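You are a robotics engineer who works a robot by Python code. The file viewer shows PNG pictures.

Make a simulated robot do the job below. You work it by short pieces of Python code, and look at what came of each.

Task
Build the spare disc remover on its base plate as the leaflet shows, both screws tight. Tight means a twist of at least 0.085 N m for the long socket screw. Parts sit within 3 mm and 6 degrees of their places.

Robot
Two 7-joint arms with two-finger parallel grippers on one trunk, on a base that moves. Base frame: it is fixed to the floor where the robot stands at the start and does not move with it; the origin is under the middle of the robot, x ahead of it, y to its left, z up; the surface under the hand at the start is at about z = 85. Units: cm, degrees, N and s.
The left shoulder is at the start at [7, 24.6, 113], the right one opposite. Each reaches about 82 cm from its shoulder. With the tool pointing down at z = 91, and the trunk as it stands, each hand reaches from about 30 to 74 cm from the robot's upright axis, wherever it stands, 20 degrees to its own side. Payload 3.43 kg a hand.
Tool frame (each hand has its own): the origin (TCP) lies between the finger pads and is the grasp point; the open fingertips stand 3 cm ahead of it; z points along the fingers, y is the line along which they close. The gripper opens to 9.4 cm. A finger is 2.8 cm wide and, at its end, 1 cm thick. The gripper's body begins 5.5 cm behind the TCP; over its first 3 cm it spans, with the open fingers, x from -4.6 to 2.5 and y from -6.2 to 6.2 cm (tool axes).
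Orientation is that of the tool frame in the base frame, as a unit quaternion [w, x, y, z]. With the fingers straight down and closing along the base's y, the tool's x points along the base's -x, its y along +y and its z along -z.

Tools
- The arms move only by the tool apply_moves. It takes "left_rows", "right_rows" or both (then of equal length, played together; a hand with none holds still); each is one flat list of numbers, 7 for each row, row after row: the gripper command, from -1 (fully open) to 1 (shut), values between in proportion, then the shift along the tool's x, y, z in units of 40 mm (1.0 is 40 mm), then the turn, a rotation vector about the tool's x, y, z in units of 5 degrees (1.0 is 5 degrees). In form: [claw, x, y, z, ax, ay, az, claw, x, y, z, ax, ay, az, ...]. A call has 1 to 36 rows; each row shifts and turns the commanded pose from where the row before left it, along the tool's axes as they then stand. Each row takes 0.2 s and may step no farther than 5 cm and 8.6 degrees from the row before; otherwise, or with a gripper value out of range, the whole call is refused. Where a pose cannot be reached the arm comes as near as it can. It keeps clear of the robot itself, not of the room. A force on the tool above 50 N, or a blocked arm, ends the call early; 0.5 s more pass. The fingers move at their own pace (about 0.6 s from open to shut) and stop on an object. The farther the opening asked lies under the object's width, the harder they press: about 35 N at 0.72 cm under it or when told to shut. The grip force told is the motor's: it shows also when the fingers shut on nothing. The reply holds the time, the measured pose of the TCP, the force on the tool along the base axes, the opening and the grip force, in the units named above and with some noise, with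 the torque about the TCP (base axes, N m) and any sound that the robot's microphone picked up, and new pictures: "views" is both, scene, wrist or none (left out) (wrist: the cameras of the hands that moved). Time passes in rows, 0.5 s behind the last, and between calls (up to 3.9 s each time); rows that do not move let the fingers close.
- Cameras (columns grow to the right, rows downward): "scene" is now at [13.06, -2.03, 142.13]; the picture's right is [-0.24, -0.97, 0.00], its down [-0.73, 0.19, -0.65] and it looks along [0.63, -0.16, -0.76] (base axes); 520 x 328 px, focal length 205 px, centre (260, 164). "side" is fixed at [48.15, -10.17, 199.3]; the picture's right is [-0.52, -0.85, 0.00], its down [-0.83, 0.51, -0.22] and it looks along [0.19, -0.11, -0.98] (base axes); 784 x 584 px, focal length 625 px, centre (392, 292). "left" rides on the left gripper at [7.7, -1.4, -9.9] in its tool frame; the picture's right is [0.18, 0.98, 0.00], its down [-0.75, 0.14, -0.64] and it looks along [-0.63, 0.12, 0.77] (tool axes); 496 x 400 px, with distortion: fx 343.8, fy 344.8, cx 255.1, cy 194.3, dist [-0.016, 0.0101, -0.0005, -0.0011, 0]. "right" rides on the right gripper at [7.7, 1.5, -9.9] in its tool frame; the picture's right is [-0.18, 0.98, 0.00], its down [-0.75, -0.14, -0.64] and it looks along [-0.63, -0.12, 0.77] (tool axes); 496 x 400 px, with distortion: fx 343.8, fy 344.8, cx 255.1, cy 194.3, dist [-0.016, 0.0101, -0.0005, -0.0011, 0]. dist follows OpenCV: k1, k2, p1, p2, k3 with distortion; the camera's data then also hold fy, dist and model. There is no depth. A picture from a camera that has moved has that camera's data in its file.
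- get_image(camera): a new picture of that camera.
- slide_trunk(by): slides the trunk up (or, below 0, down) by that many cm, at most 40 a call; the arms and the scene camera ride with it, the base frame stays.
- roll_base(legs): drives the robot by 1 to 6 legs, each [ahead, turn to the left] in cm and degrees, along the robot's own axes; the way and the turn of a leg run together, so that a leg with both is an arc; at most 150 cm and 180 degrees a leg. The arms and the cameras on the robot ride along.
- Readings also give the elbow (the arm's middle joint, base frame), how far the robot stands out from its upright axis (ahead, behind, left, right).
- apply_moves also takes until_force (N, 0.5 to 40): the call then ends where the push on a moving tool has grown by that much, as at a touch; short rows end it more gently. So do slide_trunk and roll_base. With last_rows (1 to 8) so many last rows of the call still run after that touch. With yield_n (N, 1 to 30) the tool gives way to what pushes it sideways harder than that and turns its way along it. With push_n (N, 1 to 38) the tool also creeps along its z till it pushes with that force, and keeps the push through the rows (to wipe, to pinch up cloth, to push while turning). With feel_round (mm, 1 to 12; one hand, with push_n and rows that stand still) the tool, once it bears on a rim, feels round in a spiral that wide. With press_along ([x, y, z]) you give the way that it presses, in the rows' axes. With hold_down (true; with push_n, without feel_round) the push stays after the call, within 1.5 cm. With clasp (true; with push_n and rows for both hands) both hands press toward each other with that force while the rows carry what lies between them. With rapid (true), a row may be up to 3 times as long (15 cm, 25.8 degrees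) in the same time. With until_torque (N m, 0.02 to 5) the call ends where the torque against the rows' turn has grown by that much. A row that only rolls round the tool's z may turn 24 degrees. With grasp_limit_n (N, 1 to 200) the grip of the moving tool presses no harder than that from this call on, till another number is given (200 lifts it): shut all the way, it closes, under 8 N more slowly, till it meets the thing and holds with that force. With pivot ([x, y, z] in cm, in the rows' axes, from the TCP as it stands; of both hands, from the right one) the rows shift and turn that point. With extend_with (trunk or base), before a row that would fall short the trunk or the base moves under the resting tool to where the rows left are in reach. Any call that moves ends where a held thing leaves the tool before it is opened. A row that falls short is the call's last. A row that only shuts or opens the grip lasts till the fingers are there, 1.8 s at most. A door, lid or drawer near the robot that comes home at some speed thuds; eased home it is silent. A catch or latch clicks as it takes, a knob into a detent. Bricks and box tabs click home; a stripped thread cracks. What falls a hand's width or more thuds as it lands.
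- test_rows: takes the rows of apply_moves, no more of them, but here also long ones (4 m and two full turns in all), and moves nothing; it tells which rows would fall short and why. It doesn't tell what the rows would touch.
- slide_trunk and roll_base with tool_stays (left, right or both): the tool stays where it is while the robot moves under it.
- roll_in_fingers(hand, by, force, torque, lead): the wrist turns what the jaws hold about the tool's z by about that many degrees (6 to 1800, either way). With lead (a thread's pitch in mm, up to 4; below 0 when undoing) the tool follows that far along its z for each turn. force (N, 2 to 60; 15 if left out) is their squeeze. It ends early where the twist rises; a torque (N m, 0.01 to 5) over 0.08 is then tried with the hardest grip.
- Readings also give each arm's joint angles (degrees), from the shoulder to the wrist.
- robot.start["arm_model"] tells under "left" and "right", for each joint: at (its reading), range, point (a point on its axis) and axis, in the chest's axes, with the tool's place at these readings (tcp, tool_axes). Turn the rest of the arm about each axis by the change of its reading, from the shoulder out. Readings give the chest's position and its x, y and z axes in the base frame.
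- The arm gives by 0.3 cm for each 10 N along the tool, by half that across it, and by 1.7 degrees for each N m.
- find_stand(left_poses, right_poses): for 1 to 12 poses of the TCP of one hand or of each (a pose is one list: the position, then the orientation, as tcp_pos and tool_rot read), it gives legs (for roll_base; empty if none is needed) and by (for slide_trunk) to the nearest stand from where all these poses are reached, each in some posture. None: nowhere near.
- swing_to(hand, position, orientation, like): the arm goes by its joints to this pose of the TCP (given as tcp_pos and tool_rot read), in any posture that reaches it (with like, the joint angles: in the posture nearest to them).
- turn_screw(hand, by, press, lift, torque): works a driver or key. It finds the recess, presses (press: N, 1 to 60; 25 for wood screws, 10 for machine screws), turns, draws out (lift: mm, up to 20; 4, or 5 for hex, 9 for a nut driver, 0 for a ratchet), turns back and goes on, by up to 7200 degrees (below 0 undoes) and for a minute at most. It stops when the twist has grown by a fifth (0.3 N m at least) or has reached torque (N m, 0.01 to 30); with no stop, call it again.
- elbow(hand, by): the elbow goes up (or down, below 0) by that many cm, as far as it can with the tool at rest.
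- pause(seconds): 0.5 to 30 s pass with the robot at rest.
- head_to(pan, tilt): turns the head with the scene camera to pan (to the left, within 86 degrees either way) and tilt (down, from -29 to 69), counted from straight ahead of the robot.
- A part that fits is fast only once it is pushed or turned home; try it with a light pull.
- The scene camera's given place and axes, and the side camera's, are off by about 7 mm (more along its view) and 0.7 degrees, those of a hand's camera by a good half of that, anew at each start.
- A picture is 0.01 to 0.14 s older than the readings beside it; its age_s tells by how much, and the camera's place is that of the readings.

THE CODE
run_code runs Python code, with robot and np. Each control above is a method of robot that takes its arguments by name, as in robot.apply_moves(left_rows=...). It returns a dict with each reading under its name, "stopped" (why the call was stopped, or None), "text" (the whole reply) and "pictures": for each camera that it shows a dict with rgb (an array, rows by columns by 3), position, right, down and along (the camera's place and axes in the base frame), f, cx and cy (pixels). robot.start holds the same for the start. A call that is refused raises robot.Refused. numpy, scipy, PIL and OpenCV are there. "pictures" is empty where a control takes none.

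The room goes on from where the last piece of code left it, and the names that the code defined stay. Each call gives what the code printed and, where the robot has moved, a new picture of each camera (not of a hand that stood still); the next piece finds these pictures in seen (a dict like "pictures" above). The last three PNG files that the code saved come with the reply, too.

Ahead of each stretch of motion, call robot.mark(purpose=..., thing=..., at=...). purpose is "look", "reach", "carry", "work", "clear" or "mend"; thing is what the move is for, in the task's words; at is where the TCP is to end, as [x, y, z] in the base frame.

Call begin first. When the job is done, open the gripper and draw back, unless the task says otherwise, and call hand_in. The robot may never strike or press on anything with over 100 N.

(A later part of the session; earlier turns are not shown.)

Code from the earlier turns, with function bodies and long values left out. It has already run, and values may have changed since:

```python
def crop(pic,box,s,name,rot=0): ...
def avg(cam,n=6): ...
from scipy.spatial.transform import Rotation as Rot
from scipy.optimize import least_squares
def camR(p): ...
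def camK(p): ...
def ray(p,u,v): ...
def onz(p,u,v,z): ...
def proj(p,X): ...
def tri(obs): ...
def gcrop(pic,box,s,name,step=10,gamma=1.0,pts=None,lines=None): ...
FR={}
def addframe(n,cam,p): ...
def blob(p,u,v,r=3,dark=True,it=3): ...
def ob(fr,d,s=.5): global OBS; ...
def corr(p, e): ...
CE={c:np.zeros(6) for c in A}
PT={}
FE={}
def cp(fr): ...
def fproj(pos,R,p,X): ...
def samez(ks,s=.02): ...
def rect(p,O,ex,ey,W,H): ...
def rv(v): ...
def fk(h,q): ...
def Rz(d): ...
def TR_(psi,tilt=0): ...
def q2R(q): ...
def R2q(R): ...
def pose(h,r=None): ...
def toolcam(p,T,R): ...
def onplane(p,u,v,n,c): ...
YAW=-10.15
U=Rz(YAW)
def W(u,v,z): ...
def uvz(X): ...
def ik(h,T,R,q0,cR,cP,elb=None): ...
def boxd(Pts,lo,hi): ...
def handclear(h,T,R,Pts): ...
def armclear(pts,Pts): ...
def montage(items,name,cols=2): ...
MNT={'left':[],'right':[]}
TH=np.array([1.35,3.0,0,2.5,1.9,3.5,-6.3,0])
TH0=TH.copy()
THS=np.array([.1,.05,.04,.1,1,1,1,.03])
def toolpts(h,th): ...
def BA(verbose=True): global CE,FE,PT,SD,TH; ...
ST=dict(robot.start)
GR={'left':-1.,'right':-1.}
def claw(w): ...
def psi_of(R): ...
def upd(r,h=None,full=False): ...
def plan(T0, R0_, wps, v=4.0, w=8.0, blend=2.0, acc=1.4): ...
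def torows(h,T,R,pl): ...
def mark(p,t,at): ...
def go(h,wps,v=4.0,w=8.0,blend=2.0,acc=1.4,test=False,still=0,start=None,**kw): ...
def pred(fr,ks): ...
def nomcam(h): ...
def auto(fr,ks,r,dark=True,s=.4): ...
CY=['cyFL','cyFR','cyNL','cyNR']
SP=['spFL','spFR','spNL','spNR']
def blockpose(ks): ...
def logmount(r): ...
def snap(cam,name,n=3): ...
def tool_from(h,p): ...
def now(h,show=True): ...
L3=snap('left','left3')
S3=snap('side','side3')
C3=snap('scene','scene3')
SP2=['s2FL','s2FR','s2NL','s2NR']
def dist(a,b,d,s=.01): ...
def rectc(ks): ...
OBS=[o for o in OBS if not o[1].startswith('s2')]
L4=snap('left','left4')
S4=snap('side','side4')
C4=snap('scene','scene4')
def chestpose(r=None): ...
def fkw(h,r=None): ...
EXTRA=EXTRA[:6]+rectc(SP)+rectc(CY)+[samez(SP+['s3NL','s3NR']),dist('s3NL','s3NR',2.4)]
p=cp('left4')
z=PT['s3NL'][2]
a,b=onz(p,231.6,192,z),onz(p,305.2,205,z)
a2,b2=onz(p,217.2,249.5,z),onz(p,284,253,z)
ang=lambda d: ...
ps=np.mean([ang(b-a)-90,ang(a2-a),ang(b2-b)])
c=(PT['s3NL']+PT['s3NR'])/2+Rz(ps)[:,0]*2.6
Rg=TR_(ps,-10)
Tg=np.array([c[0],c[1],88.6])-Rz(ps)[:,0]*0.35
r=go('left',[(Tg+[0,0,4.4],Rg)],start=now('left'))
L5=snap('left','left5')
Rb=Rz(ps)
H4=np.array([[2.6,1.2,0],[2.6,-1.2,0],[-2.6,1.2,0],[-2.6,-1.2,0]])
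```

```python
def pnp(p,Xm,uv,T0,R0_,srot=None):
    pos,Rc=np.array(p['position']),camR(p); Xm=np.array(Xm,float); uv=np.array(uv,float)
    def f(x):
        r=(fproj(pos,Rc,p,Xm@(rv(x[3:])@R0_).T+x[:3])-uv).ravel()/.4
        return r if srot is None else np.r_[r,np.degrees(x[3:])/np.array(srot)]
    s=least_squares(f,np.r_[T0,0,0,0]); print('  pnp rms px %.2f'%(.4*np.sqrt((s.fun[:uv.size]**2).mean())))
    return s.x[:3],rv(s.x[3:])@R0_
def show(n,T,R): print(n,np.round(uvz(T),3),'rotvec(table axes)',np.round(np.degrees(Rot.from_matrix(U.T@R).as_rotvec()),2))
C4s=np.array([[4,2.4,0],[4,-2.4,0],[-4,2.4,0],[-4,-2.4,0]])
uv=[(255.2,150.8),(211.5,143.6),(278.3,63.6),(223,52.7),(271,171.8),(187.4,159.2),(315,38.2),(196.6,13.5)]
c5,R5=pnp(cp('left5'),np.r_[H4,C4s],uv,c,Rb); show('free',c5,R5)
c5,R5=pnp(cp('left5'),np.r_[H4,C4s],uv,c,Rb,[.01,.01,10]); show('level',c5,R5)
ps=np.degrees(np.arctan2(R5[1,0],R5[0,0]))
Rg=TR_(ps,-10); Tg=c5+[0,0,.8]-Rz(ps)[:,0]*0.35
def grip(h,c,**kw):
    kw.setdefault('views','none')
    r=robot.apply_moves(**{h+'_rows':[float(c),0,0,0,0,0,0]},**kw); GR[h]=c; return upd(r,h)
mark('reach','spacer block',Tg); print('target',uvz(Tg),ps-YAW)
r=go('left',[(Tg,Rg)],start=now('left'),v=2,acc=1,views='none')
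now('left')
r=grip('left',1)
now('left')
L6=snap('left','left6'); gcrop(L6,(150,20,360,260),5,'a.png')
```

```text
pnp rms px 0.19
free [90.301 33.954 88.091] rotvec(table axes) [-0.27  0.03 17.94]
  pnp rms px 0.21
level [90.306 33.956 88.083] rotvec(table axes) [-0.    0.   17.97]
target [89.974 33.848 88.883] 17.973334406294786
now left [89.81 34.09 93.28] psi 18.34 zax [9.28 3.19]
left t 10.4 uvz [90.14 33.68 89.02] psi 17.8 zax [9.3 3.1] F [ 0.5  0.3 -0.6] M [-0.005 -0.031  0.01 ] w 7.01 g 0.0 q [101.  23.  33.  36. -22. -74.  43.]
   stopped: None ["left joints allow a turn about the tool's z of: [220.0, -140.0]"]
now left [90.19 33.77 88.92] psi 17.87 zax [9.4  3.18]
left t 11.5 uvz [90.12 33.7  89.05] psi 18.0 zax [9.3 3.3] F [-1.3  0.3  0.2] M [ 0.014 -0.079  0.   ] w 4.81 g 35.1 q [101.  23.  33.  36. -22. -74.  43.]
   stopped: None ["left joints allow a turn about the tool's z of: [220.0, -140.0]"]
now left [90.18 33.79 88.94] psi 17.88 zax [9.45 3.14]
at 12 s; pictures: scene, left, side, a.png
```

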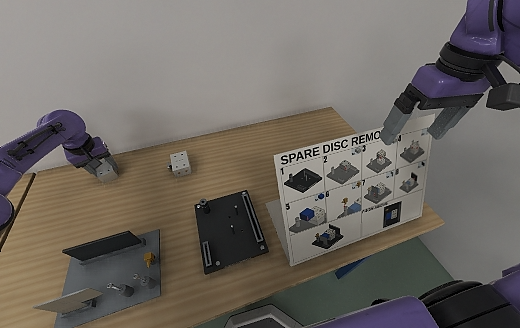

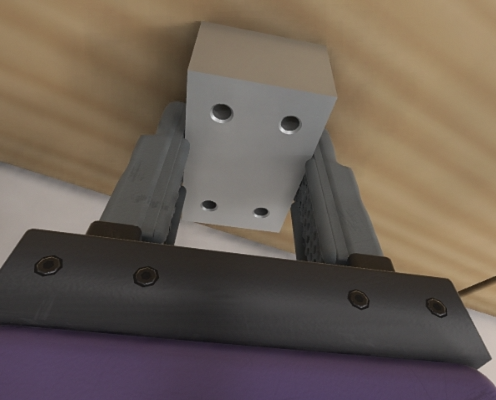

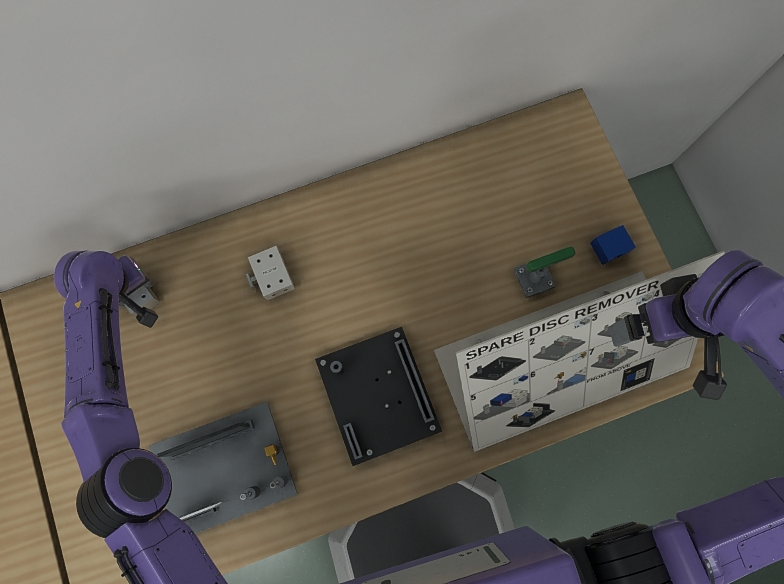

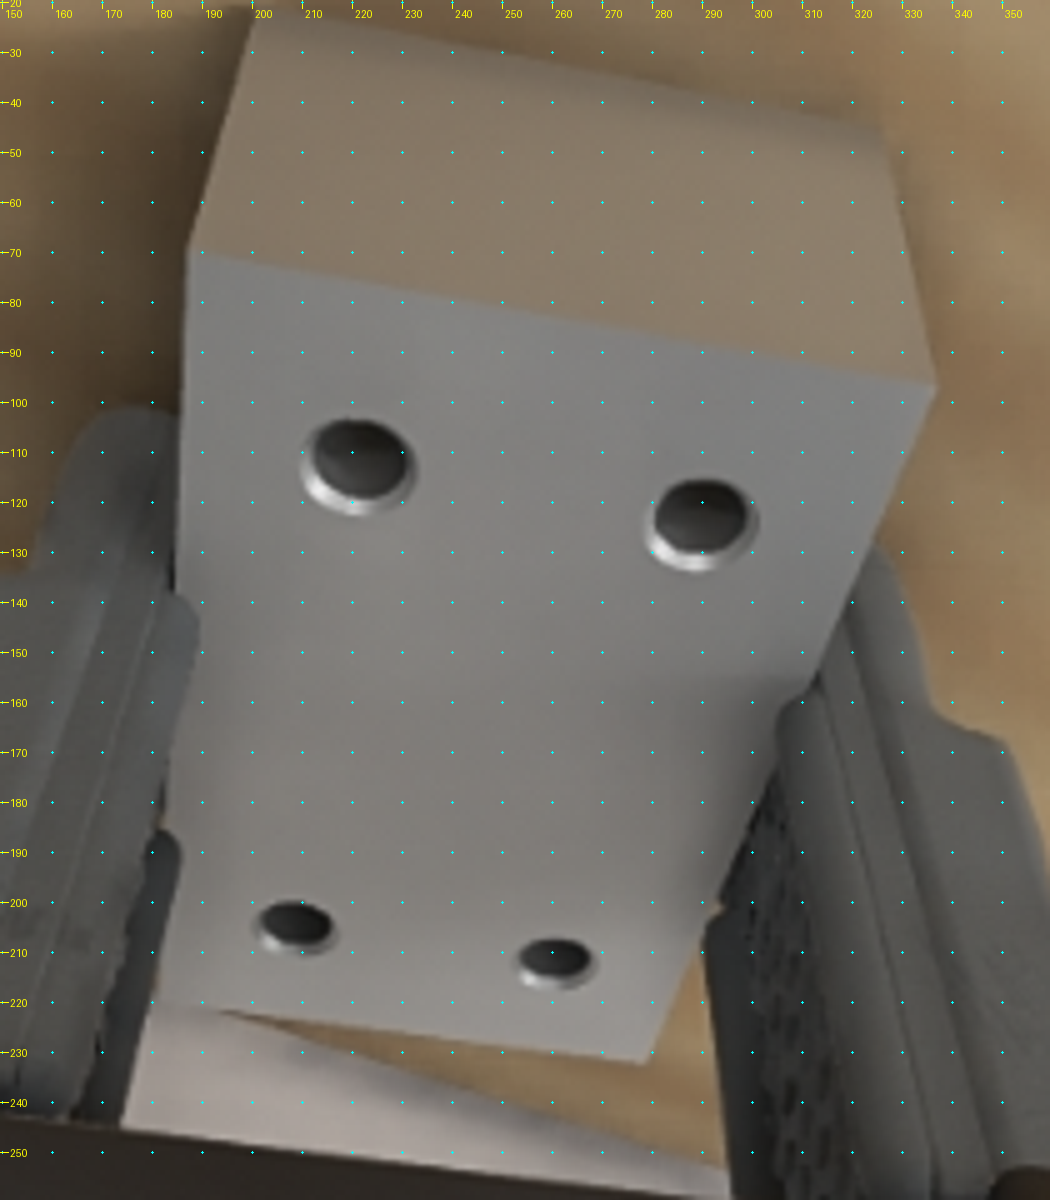

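```python
def tcam(h): return corr(nomcam(h),CE[h])
uv6=[(260.6,212.2),(208.7,205.3),(289.7,124.5),(221.2,112.9),(278.8,232.2),(181,219),(336.7,97),(187.2,69.3)]
T,R=now('left')
cs,Rs=pnp(cp('left6'),np.r_[H4,C4s],uv6,c5,R5); show('spacer',cs,Rs)
print([Rs.T@(onplane(cp('left6'),u,v,Rs[:,0],Rs[:,0]@cs-4)-cs) for u,v in[(200.4,20.7),(325.5,45.3)]])
inT,inR=R.T@(cs-T),R.T@Rs; print('in tool',inT,inR)
def tool_for(Tp,Rp,inT,inR):
    Rt=Rp@inR.T; return np.array(Tp)-Rt@inT,Rt
pc=(PT['pinF']+PT['pinN'])/2
Th,Rh=tool_for(pc+[0,0,5.3],U,inT,inR); print(uvz(Th))
wp=[(T+W(-1,-.5,5),R),(T+W(-8,-8,10),TR_(ps-4,-10)),(Th+W(2,2,2),Rh),(Th,Rh)]
go('left',wp,start=(T,R),test=True)
mark('carry','spacer block',Th-[0,0,6.8])
r=go('left',wp,start=(T,R),blend=3)
now('left')
```

```text
now left [90.18 33.79 88.94] psi 17.88 zax [9.45 3.14]
  pnp rms px 0.17
spacer [90.423 33.889 88.022] rotvec(table axes) [ 0.17  0.23 17.89]
[array([-4.   , -2.439, -3.331]), array([-4.   ,  2.379, -3.402])]
in tool [-0.092  0.019  0.953] [[-0.984 -0.    -0.177]
 [ 0.     1.    -0.002]
 [ 0.177 -0.002 -0.984]]
[56.453 -3.727 96.996]
17 rows; leaflet clearance 4.2 every row is in reach
left t 15.5 uvz [56.45 -3.83 96.84] psi -0.0 zax [10.2 -0.4] F [-0.5  1.  -2.8] M [ 0.012 -0.008 -0.02 ] w 4.81 g 35.3 q [148.  -1.  49. 115. -32. -52.  95.]
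   stopped: None ["left joints allow a turn about the tool's z of: [330.0, -90.0]"]
now left [56.35 -3.9  96.83] psi -0.05 zax [10.38 -0.36]
at 15 s; pictures: scene, left, side
```

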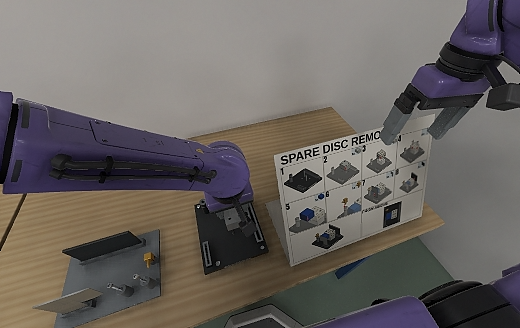

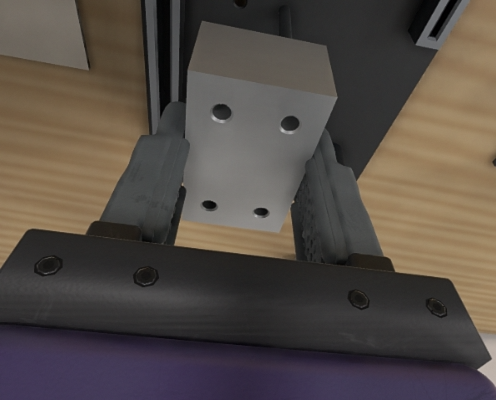

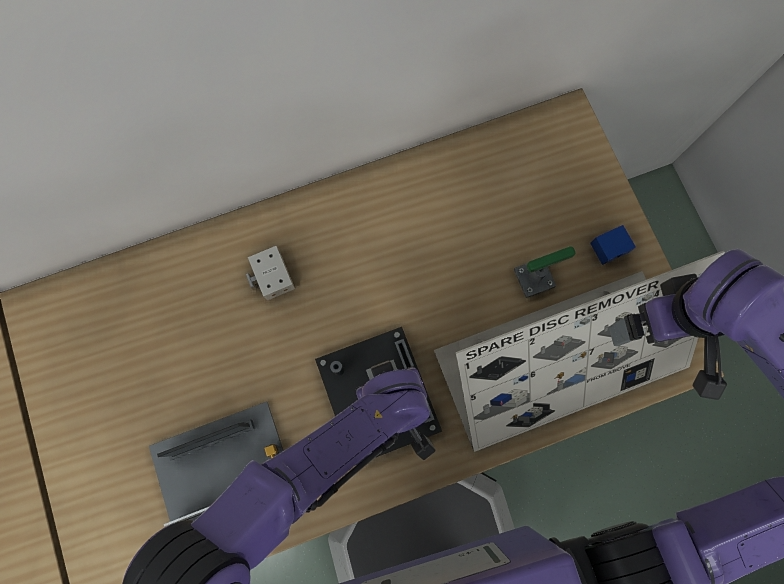

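```python
L7=snap('left','left7'); C7=snap('scene','scene7')
print('slip',np.abs(L7['f32'][90:225,200:300]/L7['f32'][90:225,200:300].mean()-L6['f32'][90:225,200:300]/L6['f32'][90:225,200:300].mean()).mean(), [np.round(np.array(blob(L7,*q,13))-blob(L6,*q,13),2) for q in uv6[:4]])
p=cp('left7'); zb=PT['hN'][2]
def circ(c,r,n=40): return np.array([np.array(c)+[r*np.cos(a),r*np.sin(a),0] for a in np.linspace(0,2*np.pi,n)])
pb=np.r_[PT['pinN'][:2],zb]
gcrop(L7,(215,0,325,60),11,'a.png',gamma=.5,pts=proj(p,[PT['hN'],pb]),lines=[proj(p,circ(pb,.28)),proj(p,[pb,PT['pinN']])])
gcrop(L7,(330,0,496,215),5,'b.png',gamma=.6,pts=pred('left7',['ssF','pFL','sFL','post']).values(),lines=[proj(p,np.linspace(PT['pFL'],PT['pNL'],30)[:22])])
gcrop(C7,(190,170,280,275),10,'c.png',gamma=.6,pts=pred('scene7',['pinN','pinF','hN','post','sNR']).values())
```

```text
slip 0.06761740114392009 [array([0.14, 0.29]), array([-0.04,  0.37]), array([-0.54,  0.43]), array([-0.67,  0.14])]
at 15 s; pictures: a.png, b.png, c.png
```

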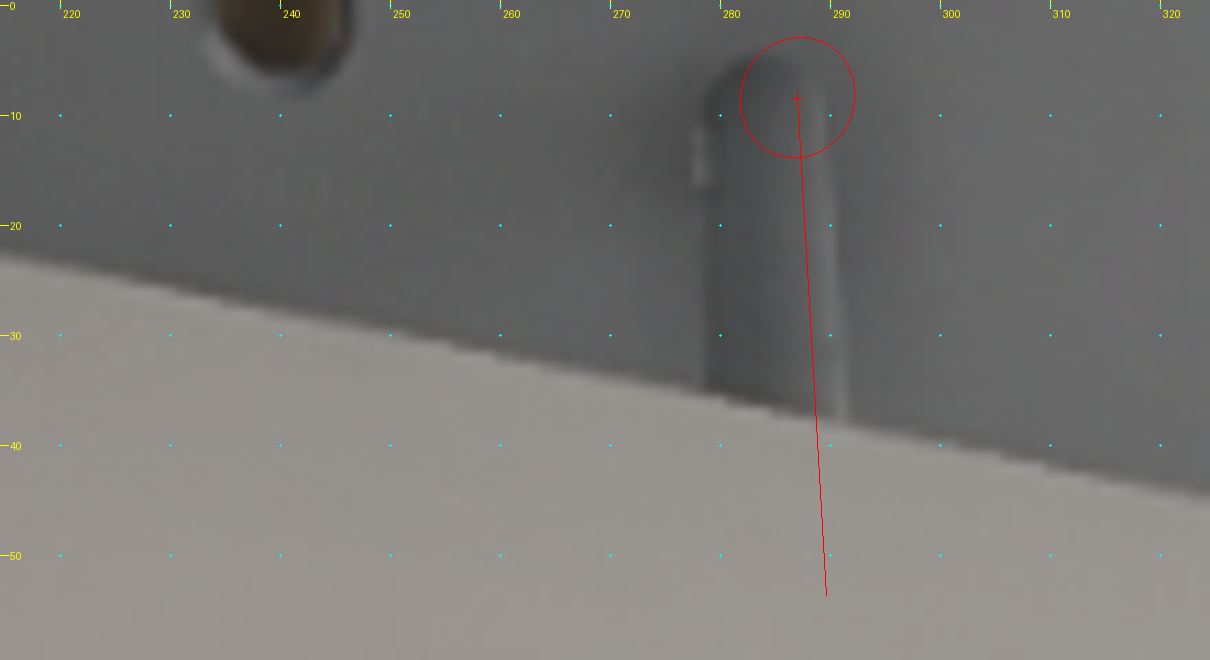

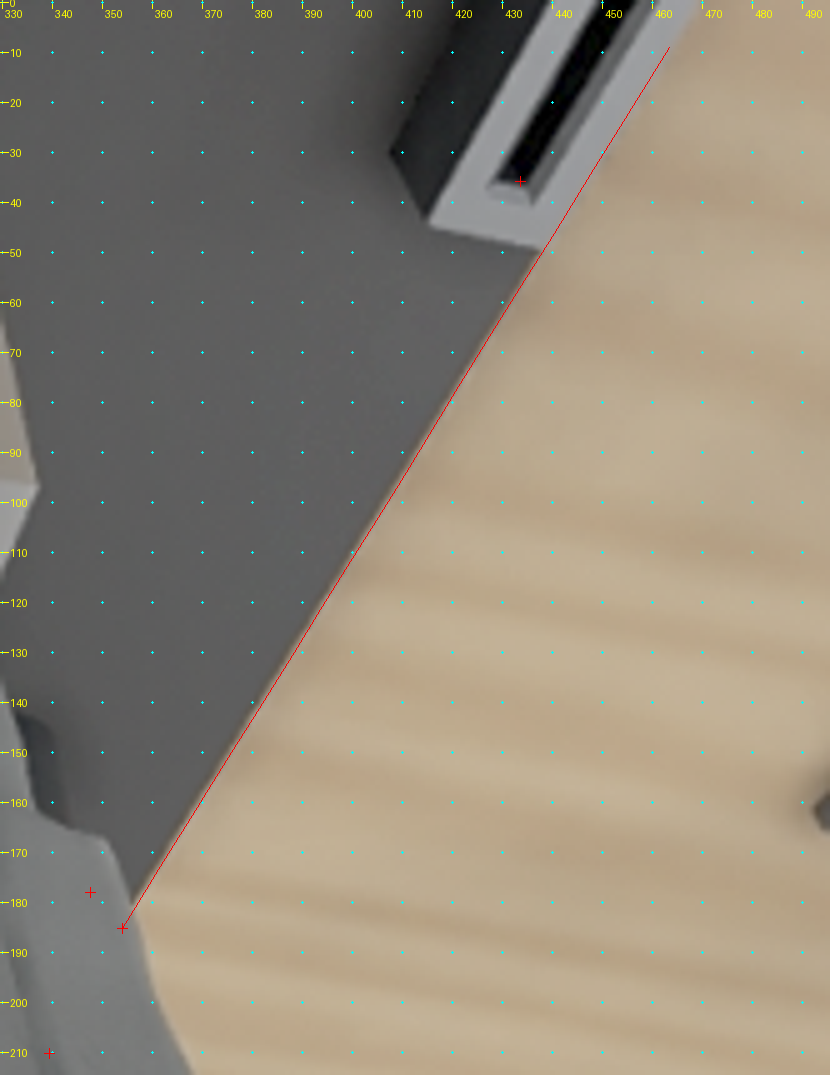

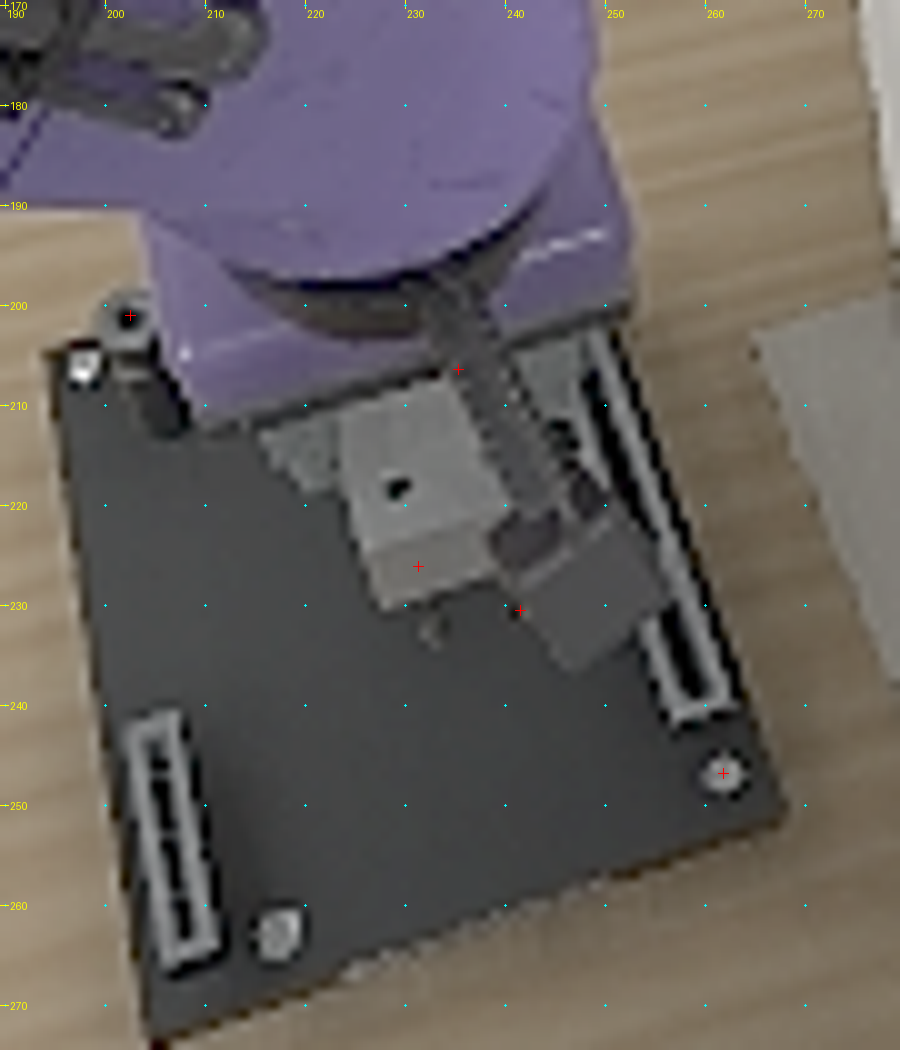

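```python
import inspect
SINGLE={'pinNb','s3FL','s3FR'}; FES=np.array([.08,.08,.08,.002,.002,.002])
def BA(verbose=True,quiet=False):
    global CE,PT,FE,TH,SD
    cams=list(CE); cnt={}
    for o in OBS: cnt.setdefault(o[1],[]).append(o)
    names=[k for k in cnt if len(cnt[k])>=2 or k in SINGLE]
    for k in names:
        if k not in PT: PT[k]=tri([(cp(o[0]),o[2],o[3]) for o in cnt[k]])[0]
    used=[f for f in FR if any(o[0]==f and o[1] in names for o in OBS)]
    frs=[f for f in used if FR[f][0]!='side']
    x0=np.r_[np.concatenate([CE[c] for c in cams]),np.concatenate([FE.get(f,np.zeros(6)) for f in frs]),TH,np.concatenate([PT[k] for k in names])]
    n1=6*len(cams); n3=n1+6*len(frs); n2=n3+len(TH)
    G={}
    for f in used:
        oo=[o for o in OBS if o[0]==f and o[1] in names]
        G[f]=(np.array([names.index(o[1]) for o in oo]),np.array([[o[2],o[3]] for o in oo]),np.array([o[4] for o in oo]),camR(FR[f][1]),np.array(FR[f][1]['position']))
    NC={h:(nomcam(h),camR(nomcam(h))) for h in MNT}
    def res(x,det=False):
        X=x[n2:].reshape(-1,3); r=[]; D={}
        for f,(idx,uv,s,R,pos) in G.items():
            cam,p=FR[f]; e=x[6*cams.index(cam):][:6]
            if f in frs: e=e+x[n1+6*frs.index(f):][:6]
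            d=fproj(pos+R.T@e[:3],rv(e[3:6]).T@R,p,X[idx])-uv
            r.append((d/s[:,None]).ravel())
            if det: D[f]={names[i]:dd for i,dd in zip(idx,d)}
        for h,(p,R) in NC.items():
            e=x[6*cams.index(h):][:6]; Xt,uv=toolpts(h,x[n3:n2])
            d=fproj(p['position']+R.T@e[:3],rv(e[3:6]).T@R,p,Xt)-uv; r.append(d.ravel()/.6)
            if det: D[h+'T']=dict(enumerate(d))
        if det: return D
        r.append((x[n3:n2]-TH0)/THS)
        for i,c in enumerate(cams):
            k=.55 if c in('left','right') else 1
            r.append(x[6*i:6*i+6]/(k*np.array([.4,.4,.6,.007,.007,.007])))
        r.append((x[n1:n3].reshape(-1,6)/FES).ravel())
        Pd=dict(zip(names,X))
        for fn in EXTRA: r.append(np.array(fn(Pd),float))
        return np.concatenate(r)
    s=least_squares(res,x0,loss='soft_l1',f_scale=2,x_scale='jac',max_nfev=25)
    x=s.x; sd=np.sqrt(np.diag(np.linalg.pinv(s.jac.T@s.jac)))
    for i,c in enumerate(cams): CE[c]=x[6*i:6*i+6]
    for i,f in enumerate(frs): FE[f]=x[n1+6*i:n1+6*i+6]
    TH=x[n3:n2]; SD={}
    for i,k in enumerate(names): PT[k]=x[n2+3*i:n2+3*i+3]; SD[k]=sd[n2+3*i:n2+3*i+3]
    D=res(x,True)
    if not quiet:
        print('TH',TH)
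        for i,c in enumerate(cams): print(c,CE[c][:3],np.degrees(CE[c][3:]),'sd',sd[6*i:6*i+3],np.degrees(sd[6*i+3:6*i+6]))
    for f in D:
        e=np.array(list(D[f].values())); bad={k:np.round(v,1).tolist() for k,v in D[f].items() if np.abs(v).max()>1.1}
        if bad or not quiet: print(f,'%.2f'%np.sqrt((e**2).mean()),bad or '',end='; ')
    print()
    for k in names:
        if verbose is True or (verbose and k in verbose): print(k,'uvz',uvz(PT[k]),SD[k])
PT['pinNb']=pb; PT['s3FL'],PT['s3FR']=(c5+H4@R5.T)[:2]
SP3=['s3FL','s3FR','s3NL','s3NR']
ob('left5',dict(zip(SP3,[(255.2,150.8),(211.5,143.6),(278.3,63.6),(223,52.7)])),.4)
ob('left7',dict(pinNb=(283.7,10.2),hN=(239.8,1.2)),.5); ob('left7',dict(ssF=(431.5,36.3)),1.0)
EXTRA+=[lambda P:(P['pinNb']-np.r_[P['pinN'][:2],P['hN'][2]])/.01,samez(SP3)]+rectc(SP3)
BA(['pinF','pinN','hN','hF','s3NL'])
for f in FE: print(f,np.round(uvz(cp(f)['position']-corr(FR[f][1],CE[FR[f][0]])['position']),2),np.round(np.degrees(FE[f][3:]),2))
cs,Rs=pnp(cp('left7'),np.r_[H4,C4s],np.array(uv6)+[0,.2],pc+[0,0,5],U); show('spacer top',cs,Rs); print('bottom',uvz(cs-Rs[:,2]*3.3))
pc=(PT['pinF']+PT['pinN'])/2; print(uvz(pc))
print(r['text'])
```

```text
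TH [ 1.351  2.995  0.014  2.397  2.122  3.866 -6.304  0.004]
scene [ 0.1   -0.009  0.526] [-0.405  0.137  0.192] sd [0.167 0.194 0.171] [0.177 0.146 0.125]
side [ 0.1   -0.122  0.417] [ 0.118 -0.102 -0.593] sd [0.292 0.316 0.214] [0.165 0.149 0.103]
left [ 0.373  0.065 -0.448] [-0.231  0.237  0.015] sd [0.024 0.053 0.11 ] [0.131 0.092 0.071]
right [-0.042 -0.322 -0.298] [0.057 0.069 0.386] sd [0.028 0.052 0.109] [0.127 0.104 0.081]
scene0 0.19 ; side0 0.13 ; left0 0.22 ; right0 0.14 ; right1 0.09 ; left2 0.11 ; scene2 0.11 ; scene3 0.07 ; left4 0.12 ; scene4 0.12 ; left5 0.09 ; left7 0.28 ; leftT 0.20 ; rightT 0.31 ; 
pinF uvz [59.334 -4.95  90.832] [0.113 0.067 0.16 ]
pinN uvz [54.134 -2.553 90.83 ] [0.101 0.062 0.16 ]
hF uvz [59.326 -2.556 86.057] [0.116 0.072 0.155]
hN uvz [54.148 -4.949 86.058] [0.101 0.064 0.154]
s3NL uvz [87.424 34.246 88.015] [0.106 0.066 0.134]
scene0 [-0.01 -0.    0.  ] [-0.05  0.02  0.01]
left0 [ 0.   -0.    0.02] [ 0.02 -0.01 -0.03]
right0 [0.02 0.01 0.  ] [-0.03 -0.01  0.01]
right1 [ 0.04 -0.05 -0.01] [-0.06 -0.11  0.02]
left2 [-0.03 -0.01  0.04] [-0.01 -0.02  0.  ]
scene2 [-0.   -0.   -0.01] [-0.   -0.01  0.01]
left3 [-0.03 -0.02 -0.02] [0.07 0.   0.  ]
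scene3 [ 0.01 -0.   -0.  ] [ 0.01  0.   -0.  ]
left4 [0.01 0.03 0.03] [-0.03  0.02  0.  ]
scene4 [ 0.01 -0.    0.  ] [ 0.01 -0.01 -0.  ]
left5 [-0.01 -0.04 -0.06] [ 0.04 -0.01 -0.01]
left7 [-0.04  0.08 -0.02] [0.03 0.03 0.05]
  pnp rms px 0.17
spacer top [56.546 -3.8   95.925] rotvec(table axes) [-0.17 -0.27 -0.06]
bottom [56.562 -3.81  92.625]
[56.734 -3.752 90.831]
time_s: 15.5
left_tcp_pos: [54.89, -13.72, 96.84]
left_tool_rot: [0.089, 0.088, 0.992, -0.011]
left_force: [-0.3, 1.1, -2.8]
left_torque: [0.01, -0.01, -0.02]
left_gripper_width: 4.81
left_grip_force: 35.3
left_joint angles: [148.2, -1.3, 48.6, 114.6, -32.2, -51.5, 95.2]
left_elbow: [46.33, 12.7, 136.62]
right_tcp_pos: [41.86, -48.32, 117.0]
right_tool_rot: [0.002, 0.179, 0.984, 0.0]
right_force: [-0.5, -0.9, 0.2]
right_torque: [0.0, 0.0, -0.02]
right_gripper_width: 9.42
right_grip_force: 0.0
right_joint angles: [169.7, 81.2, 46.9, 114.6, 9.6, -163.8, 115.6]
right_elbow: [13.83, -56.06, 119.09]
left joints allow a turn about the tool's z of: [330.0, -90.0]
trunk travel left (down, up): [-71.0, 13.0]
robot x, y, heading: [17.62, -1.9, -14.8]
stands out: [42.5, 27.2, 31.2, 59.9]
chest position: [17.63, -2.23, 113.04]
chest axes: [[0.9673, -0.2536, -0.0004], [0.2536, 0.9673, 0.0002], [0.0003, -0.0003, 1.0]]
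head pan, tilt: [-14.2, 49.3]
at 15 s; pictures: none, as the robot has not moved
```

```python
def hold(h,cs,Rs):
    global HT,HR
    T,R=now(h,False); HT,HR=R.T@(cs-T),R.T@Rs
def part(h):
    T,R=now(h,False); a,b=T+R@HT,R@HR; show('part',a,b); return a,b
def pgo(h,pw,**kw):
    return go(h,[tool_for(p[0],p[1],HT,HR) for p in pw],start=now(h,False),**kw)
hold('left',cs,Rs)
r=pgo('left',[(pc+[0,0,3.7],U)],v=.6,acc=.5,views='none')
part('left')
```

```text
left t 16.8 uvz [56.76 -3.63 95.55] psi 0.0 zax [ 9.9 -0. ] F [ 0.4  0.5 -3.4] M [-0.018 -0.013 -0.03 ] w 4.81 g 35.1 q [146.  -2.  47. 114. -33. -50.  94.]
   stopped: None ["left joints allow a turn about the tool's z of: [310.0, -80.0]"]
part [56.891 -3.601 94.675] rotvec(table axes) [ 0.04  0.24 -0.03]
at 17 s; pictures: scene, left, side
```

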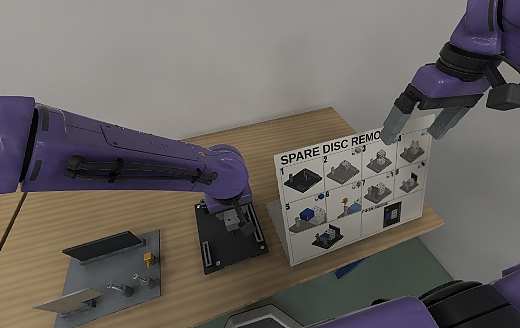

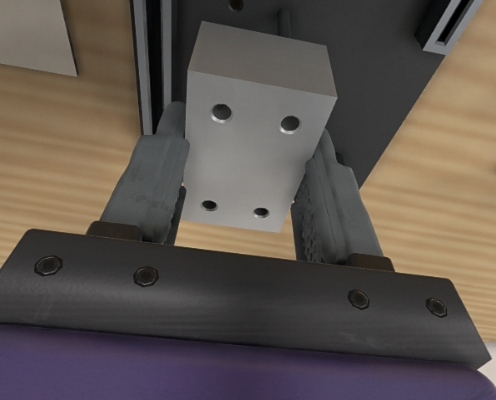

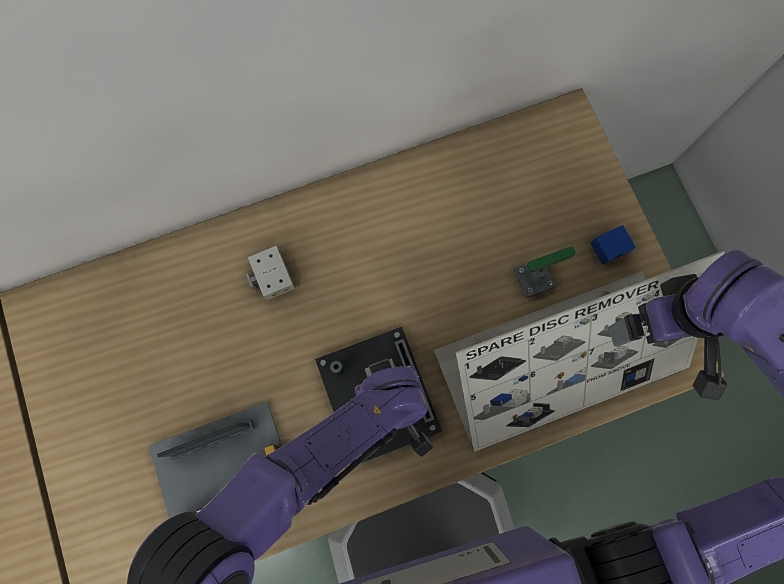

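```python
L8=snap('left','left8'); FE['left8']=FE['left7'].copy(); p=cp('left8'); pb=PT['pinNb']
gcrop(L8,(215,0,325,60),11,'a.png',gamma=.5,pts=proj(p,[PT['hN'],pb]),lines=[proj(p,circ(pb,.28)),proj(p,circ(PT['hN'],.36)),proj(p,[pb,PT['pinN']])])
gcrop(L8,(400,0,496,70),10,'b.png',gamma=.6,pts=pred('left8',['ssF']).values())
```

```text
at 17 s; pictures: a.png, b.png
```

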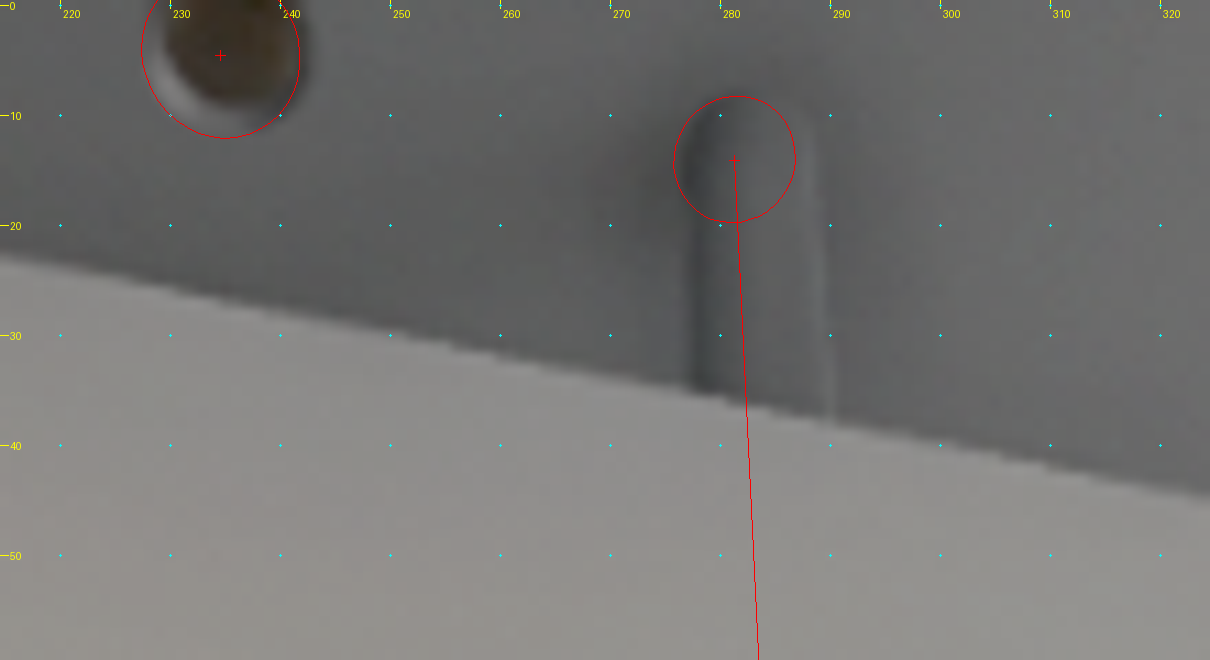

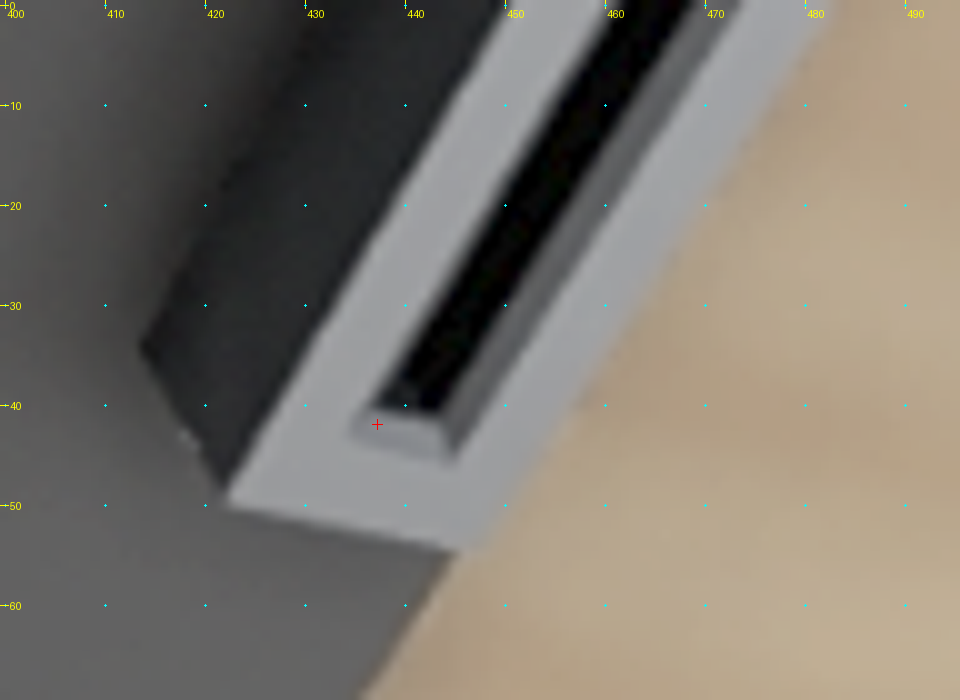

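```python
ob('left8',dict(pinNb=(282.5,13.8),hN=(235.3,3.8)),.5); ob('left8',dict(ssF=(439.8,41.3)),1.0)
def rel(h,steps,g=None,**kw):
    # steps: list of (du,dv,dz,nrows) in table axes; orientation kept
    T,R=now(h,False); rows=[]; g=GR[h] if g is None else g
    for du,dv,dz,n in steps: rows+=([g]+list(R.T@W(du,dv,dz)/4/n)+[0,0,0])*n
    kw.setdefault('views','none')
    r=robot.apply_moves(**{h+'_rows':[float(x) for x in rows]},**kw); GR[h]=g; return upd(r,h)
r=rel('left',[(-.15,-.08,-.15,1),(0,0,-1.2,8),(0,0,-1.5,5)],until_force=6)
part('left')
```

```text
left t 20.1 uvz [56.57 -3.61 92.76] psi -0.1 zax [10.1 -0. ] F [-0.7 -2.7 -4.1] M [-0.077 -0.024 -0.07 ] w 4.81 g 33.9 q [144.  -5.  46. 114. -37. -45.  96.]
   stopped: None ["left joints allow a turn about the tool's z of: [310.0, -60.0]"]
part [56.802 -3.686 91.843] rotvec(table axes) [ 0.19  0.03 -0.05]
at 20 s; pictures: scene, left, side
```

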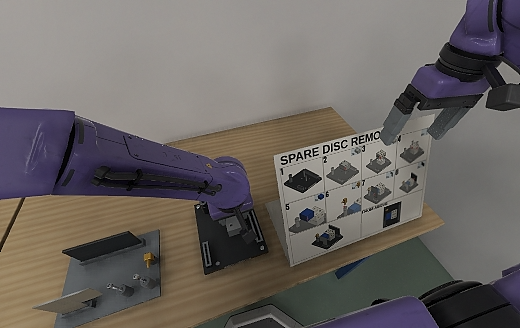

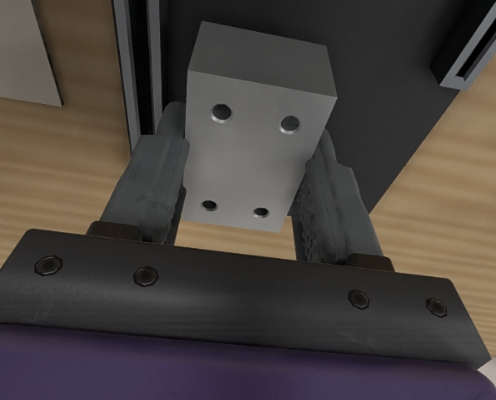

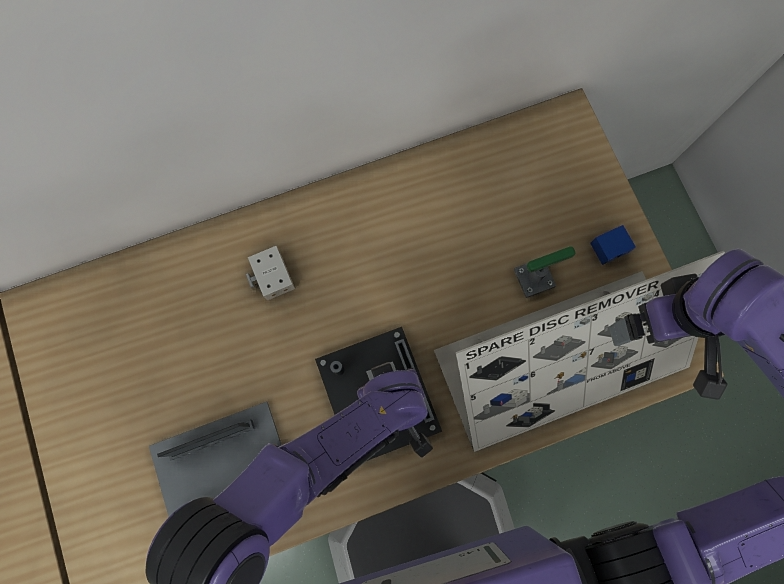

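```python
r=rel('left',[(0,-.04,-2.0,5),(0,0,-.96,8)],until_force=9)
part('left')
```

```text
left t 22.8 uvz [56.65 -3.67 90.52] psi -0.1 zax [10. -0.] F [-1.1  0.2 -3.6] M [-0.019  0.047  0.   ] w 4.81 g 35.1 q [142.  -8.  44. 114. -39. -42.  97.]
   stopped: stopped in row 11 (left hand): the force on the tool changed by as much as was asked; the commanded pose now lies on the row's line, as far along as the tool got ["left joints allow a turn about the tool's z of: [300.0, -30.0]", "stopped in row 11 (left hand): the force on the tool changed by as much as was asked; the commanded pose now lies on the row's line, as far along as the tool got"]
part [56.731 -3.627 89.463] rotvec(table axes) [ 0.22  0.16 -0.04]
at 23 s; pictures: scene, left, side
```

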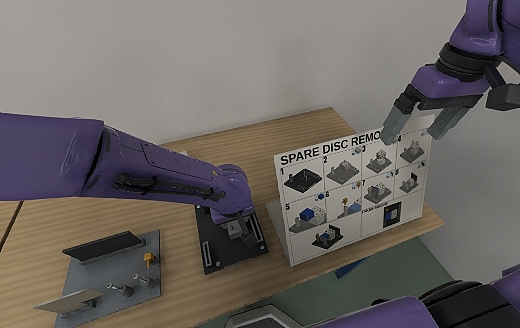

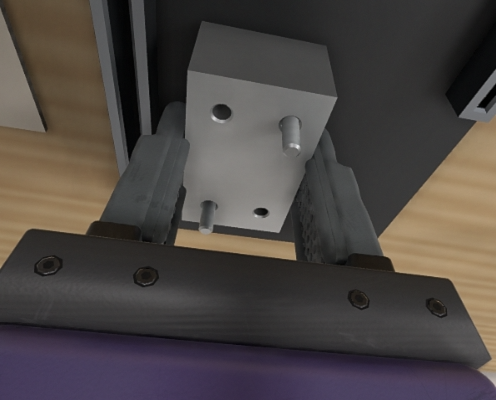

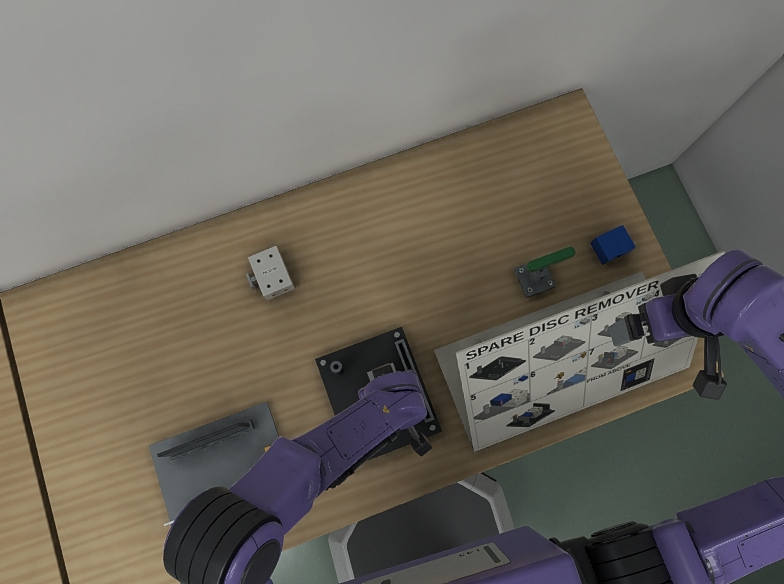

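```python
def press(h,n,rows=5,**kw):
    T,R=now(h,False); kw.setdefault('views','none')
    r=robot.apply_moves(**{h+'_rows':[float(GR[h]),0,0,0,0,0,0]*rows},push_n=n,press_along=[float(x) for x in R.T@np.array([0,0,-1.])],**kw); return upd(r,h)
mark('work','spacer block',pose('left')[0])
r=press('left',14,4)
a,b=part('left')
L9=snap('left','left9'); gcrop(L9,(150,20,360,260),5,'a.png',pts=uv6)
```

```text
left t 23.9 uvz [56.64 -3.67 90.51] psi -0.1 zax [10.1 -0.1] F [-0.3  1.7 12.6] M [ 0.294  0.459 -0.09 ] w 4.81 g 35.3 q [142.  -9.  43. 114. -39. -41.  96.]
   stopped: None ["left joints allow a turn about the tool's z of: [300.0, -30.0]"]
part [56.719 -3.616 89.464] rotvec(table axes) [ 0.11  0.08 -0.02]
at 24 s; pictures: scene, side, a.png
```

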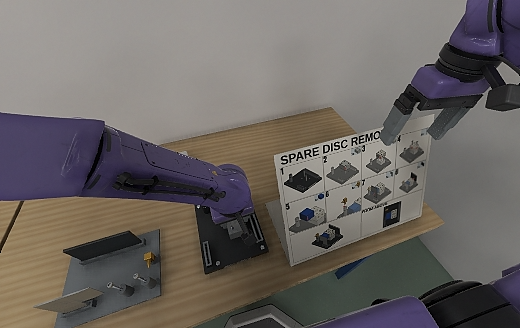

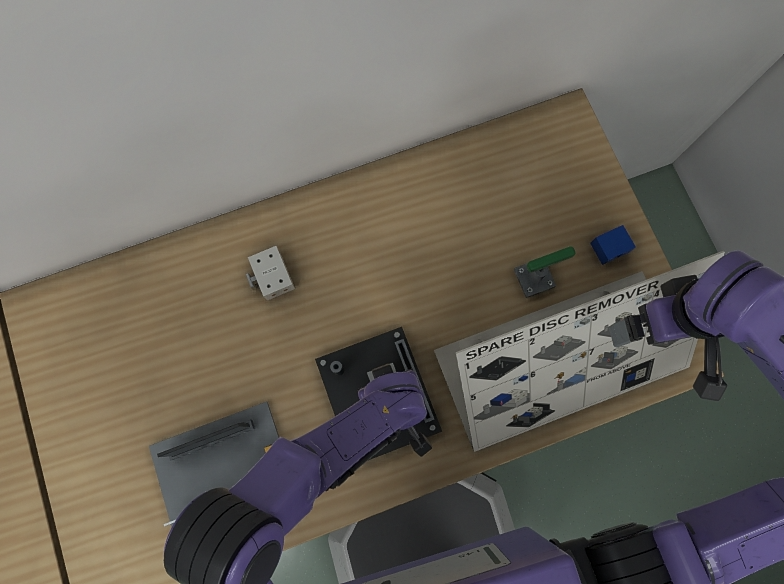

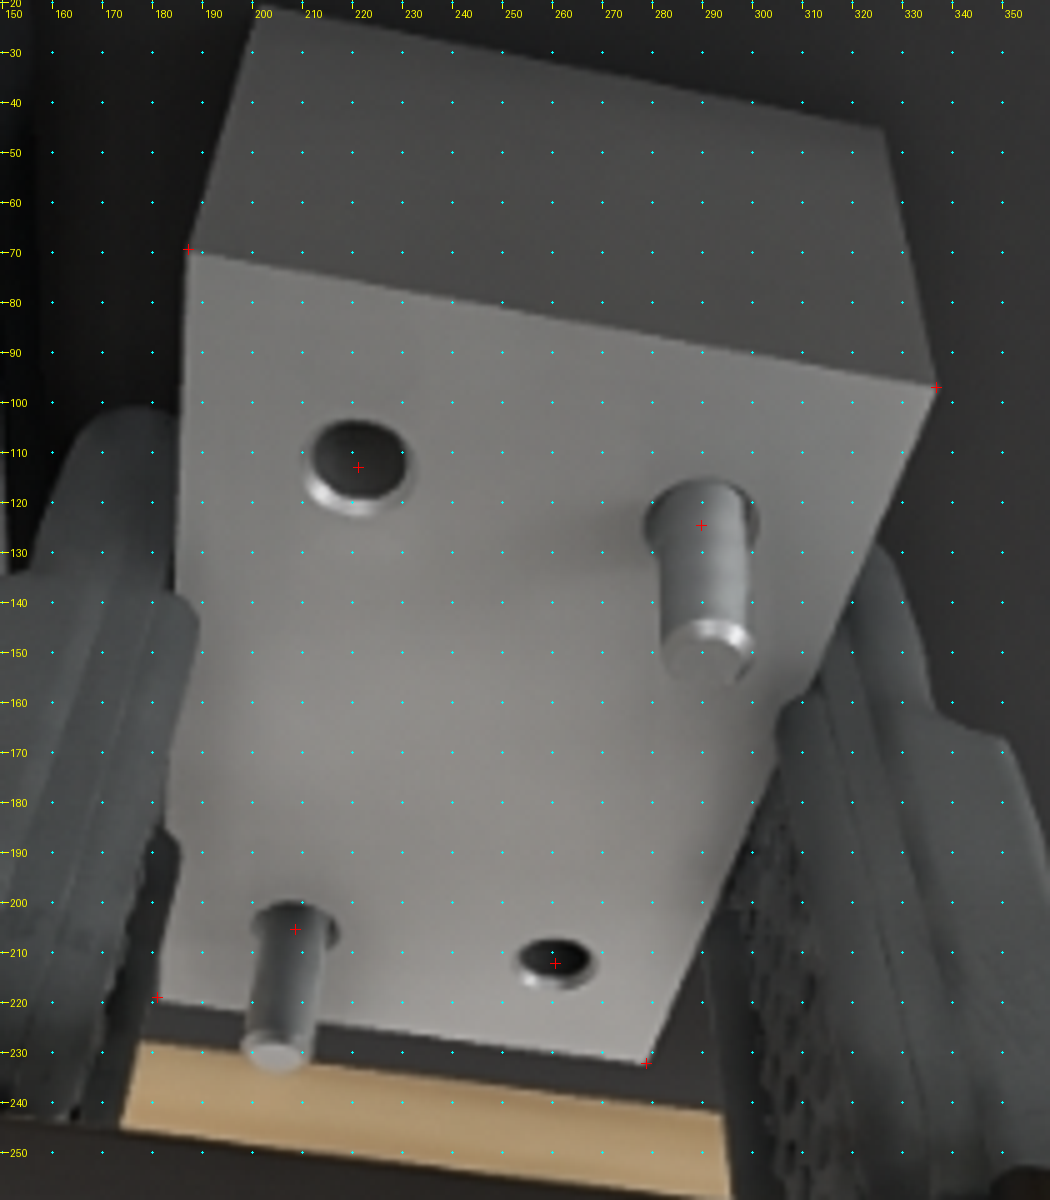

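```python
ob('left9',dict(pinN=(291.2,152),pinF=(204.9,231)),.6)
ob('left9',dict(s4FL=uv6[0],s4NR=uv6[3]),.4); SINGLE|={'s4FL','s4NR'}
PT['s4FL']=np.r_[PT['hF'][:2],89.45]; PT['s4NR']=np.r_[PT['hN'][:2],89.45]
EXTRA+=[lambda P:np.r_[(P['s4FL']-P['hF']-[0,0,3.37])/[.03,.03,.05],(P['s4NR']-P['hN']-[0,0,3.37])/[.03,.03,.05]]]
mark('clear','spacer block',pose('left')[0]+[0,0,6])
r=grip('left',claw(5.7))
T,R=now('left'); cc,pcy,_,_=blockpose(CY); print(uvz(cc),pcy)
Rg=TR_(pcy-90); Tg=np.array([cc[0],cc[1],cc[2]+1.0])
wp=[(T+[0,0,4],R),(T+W(1,1,8.5),R,-1),(Tg+W(-4,-1,9),Rg,-1),(Tg+[0,0,4.5],Rg,-1)]
go('left',wp,start=(T,R),test=True)
mark('reach','cylinder',Tg)
r=go('left',wp,start=(T,R),blend=2.5)
now('left')
L10=snap('left','left10'); C10=snap('scene','scene10'); S10=snap('side','side10')
gcrop(L10,(125,0,375,180),5,'a.png',pts=pred('left10',CY).values())
```

```text
left t 24.9 uvz [56.62 -3.79 90.52] psi -0.1 zax [10.1  0.1] F [-0.1  0.5 -0.3] M [ 0.018  0.013 -0.01 ] w 5.67 g 0.0 q [142.  -9.  43. 114. -39. -41.  96.]
   stopped: None ["left joints allow a turn about the tool's z of: [300.0, -30.0]"]
now left [56.63 -3.95 90.45] psi -0.06 zax [9.99 0.13]
[84.57   8.943 88.29 ] -7.3407140270079605
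18 rows; leaflet clearance 3.9 every row is in reach
left t 29.0 uvz [84.56  9.1  93.19] psi -87.1 zax [-0.1  0.1] F [-0.3 -0.2  0.5] M [0.008 0.012 0.01 ] w 9.36 g 0.0 q [101.  10.  59.  44. -32. -94. -26.]
   stopped: None ["left joints allow a turn about the tool's z of: [150.0, -220.0]"]
now left [84.47  8.99 93.24] psi -87.00 zax [-0.19 -0.02]
at 29 s; pictures: scene, left, side, a.png
```

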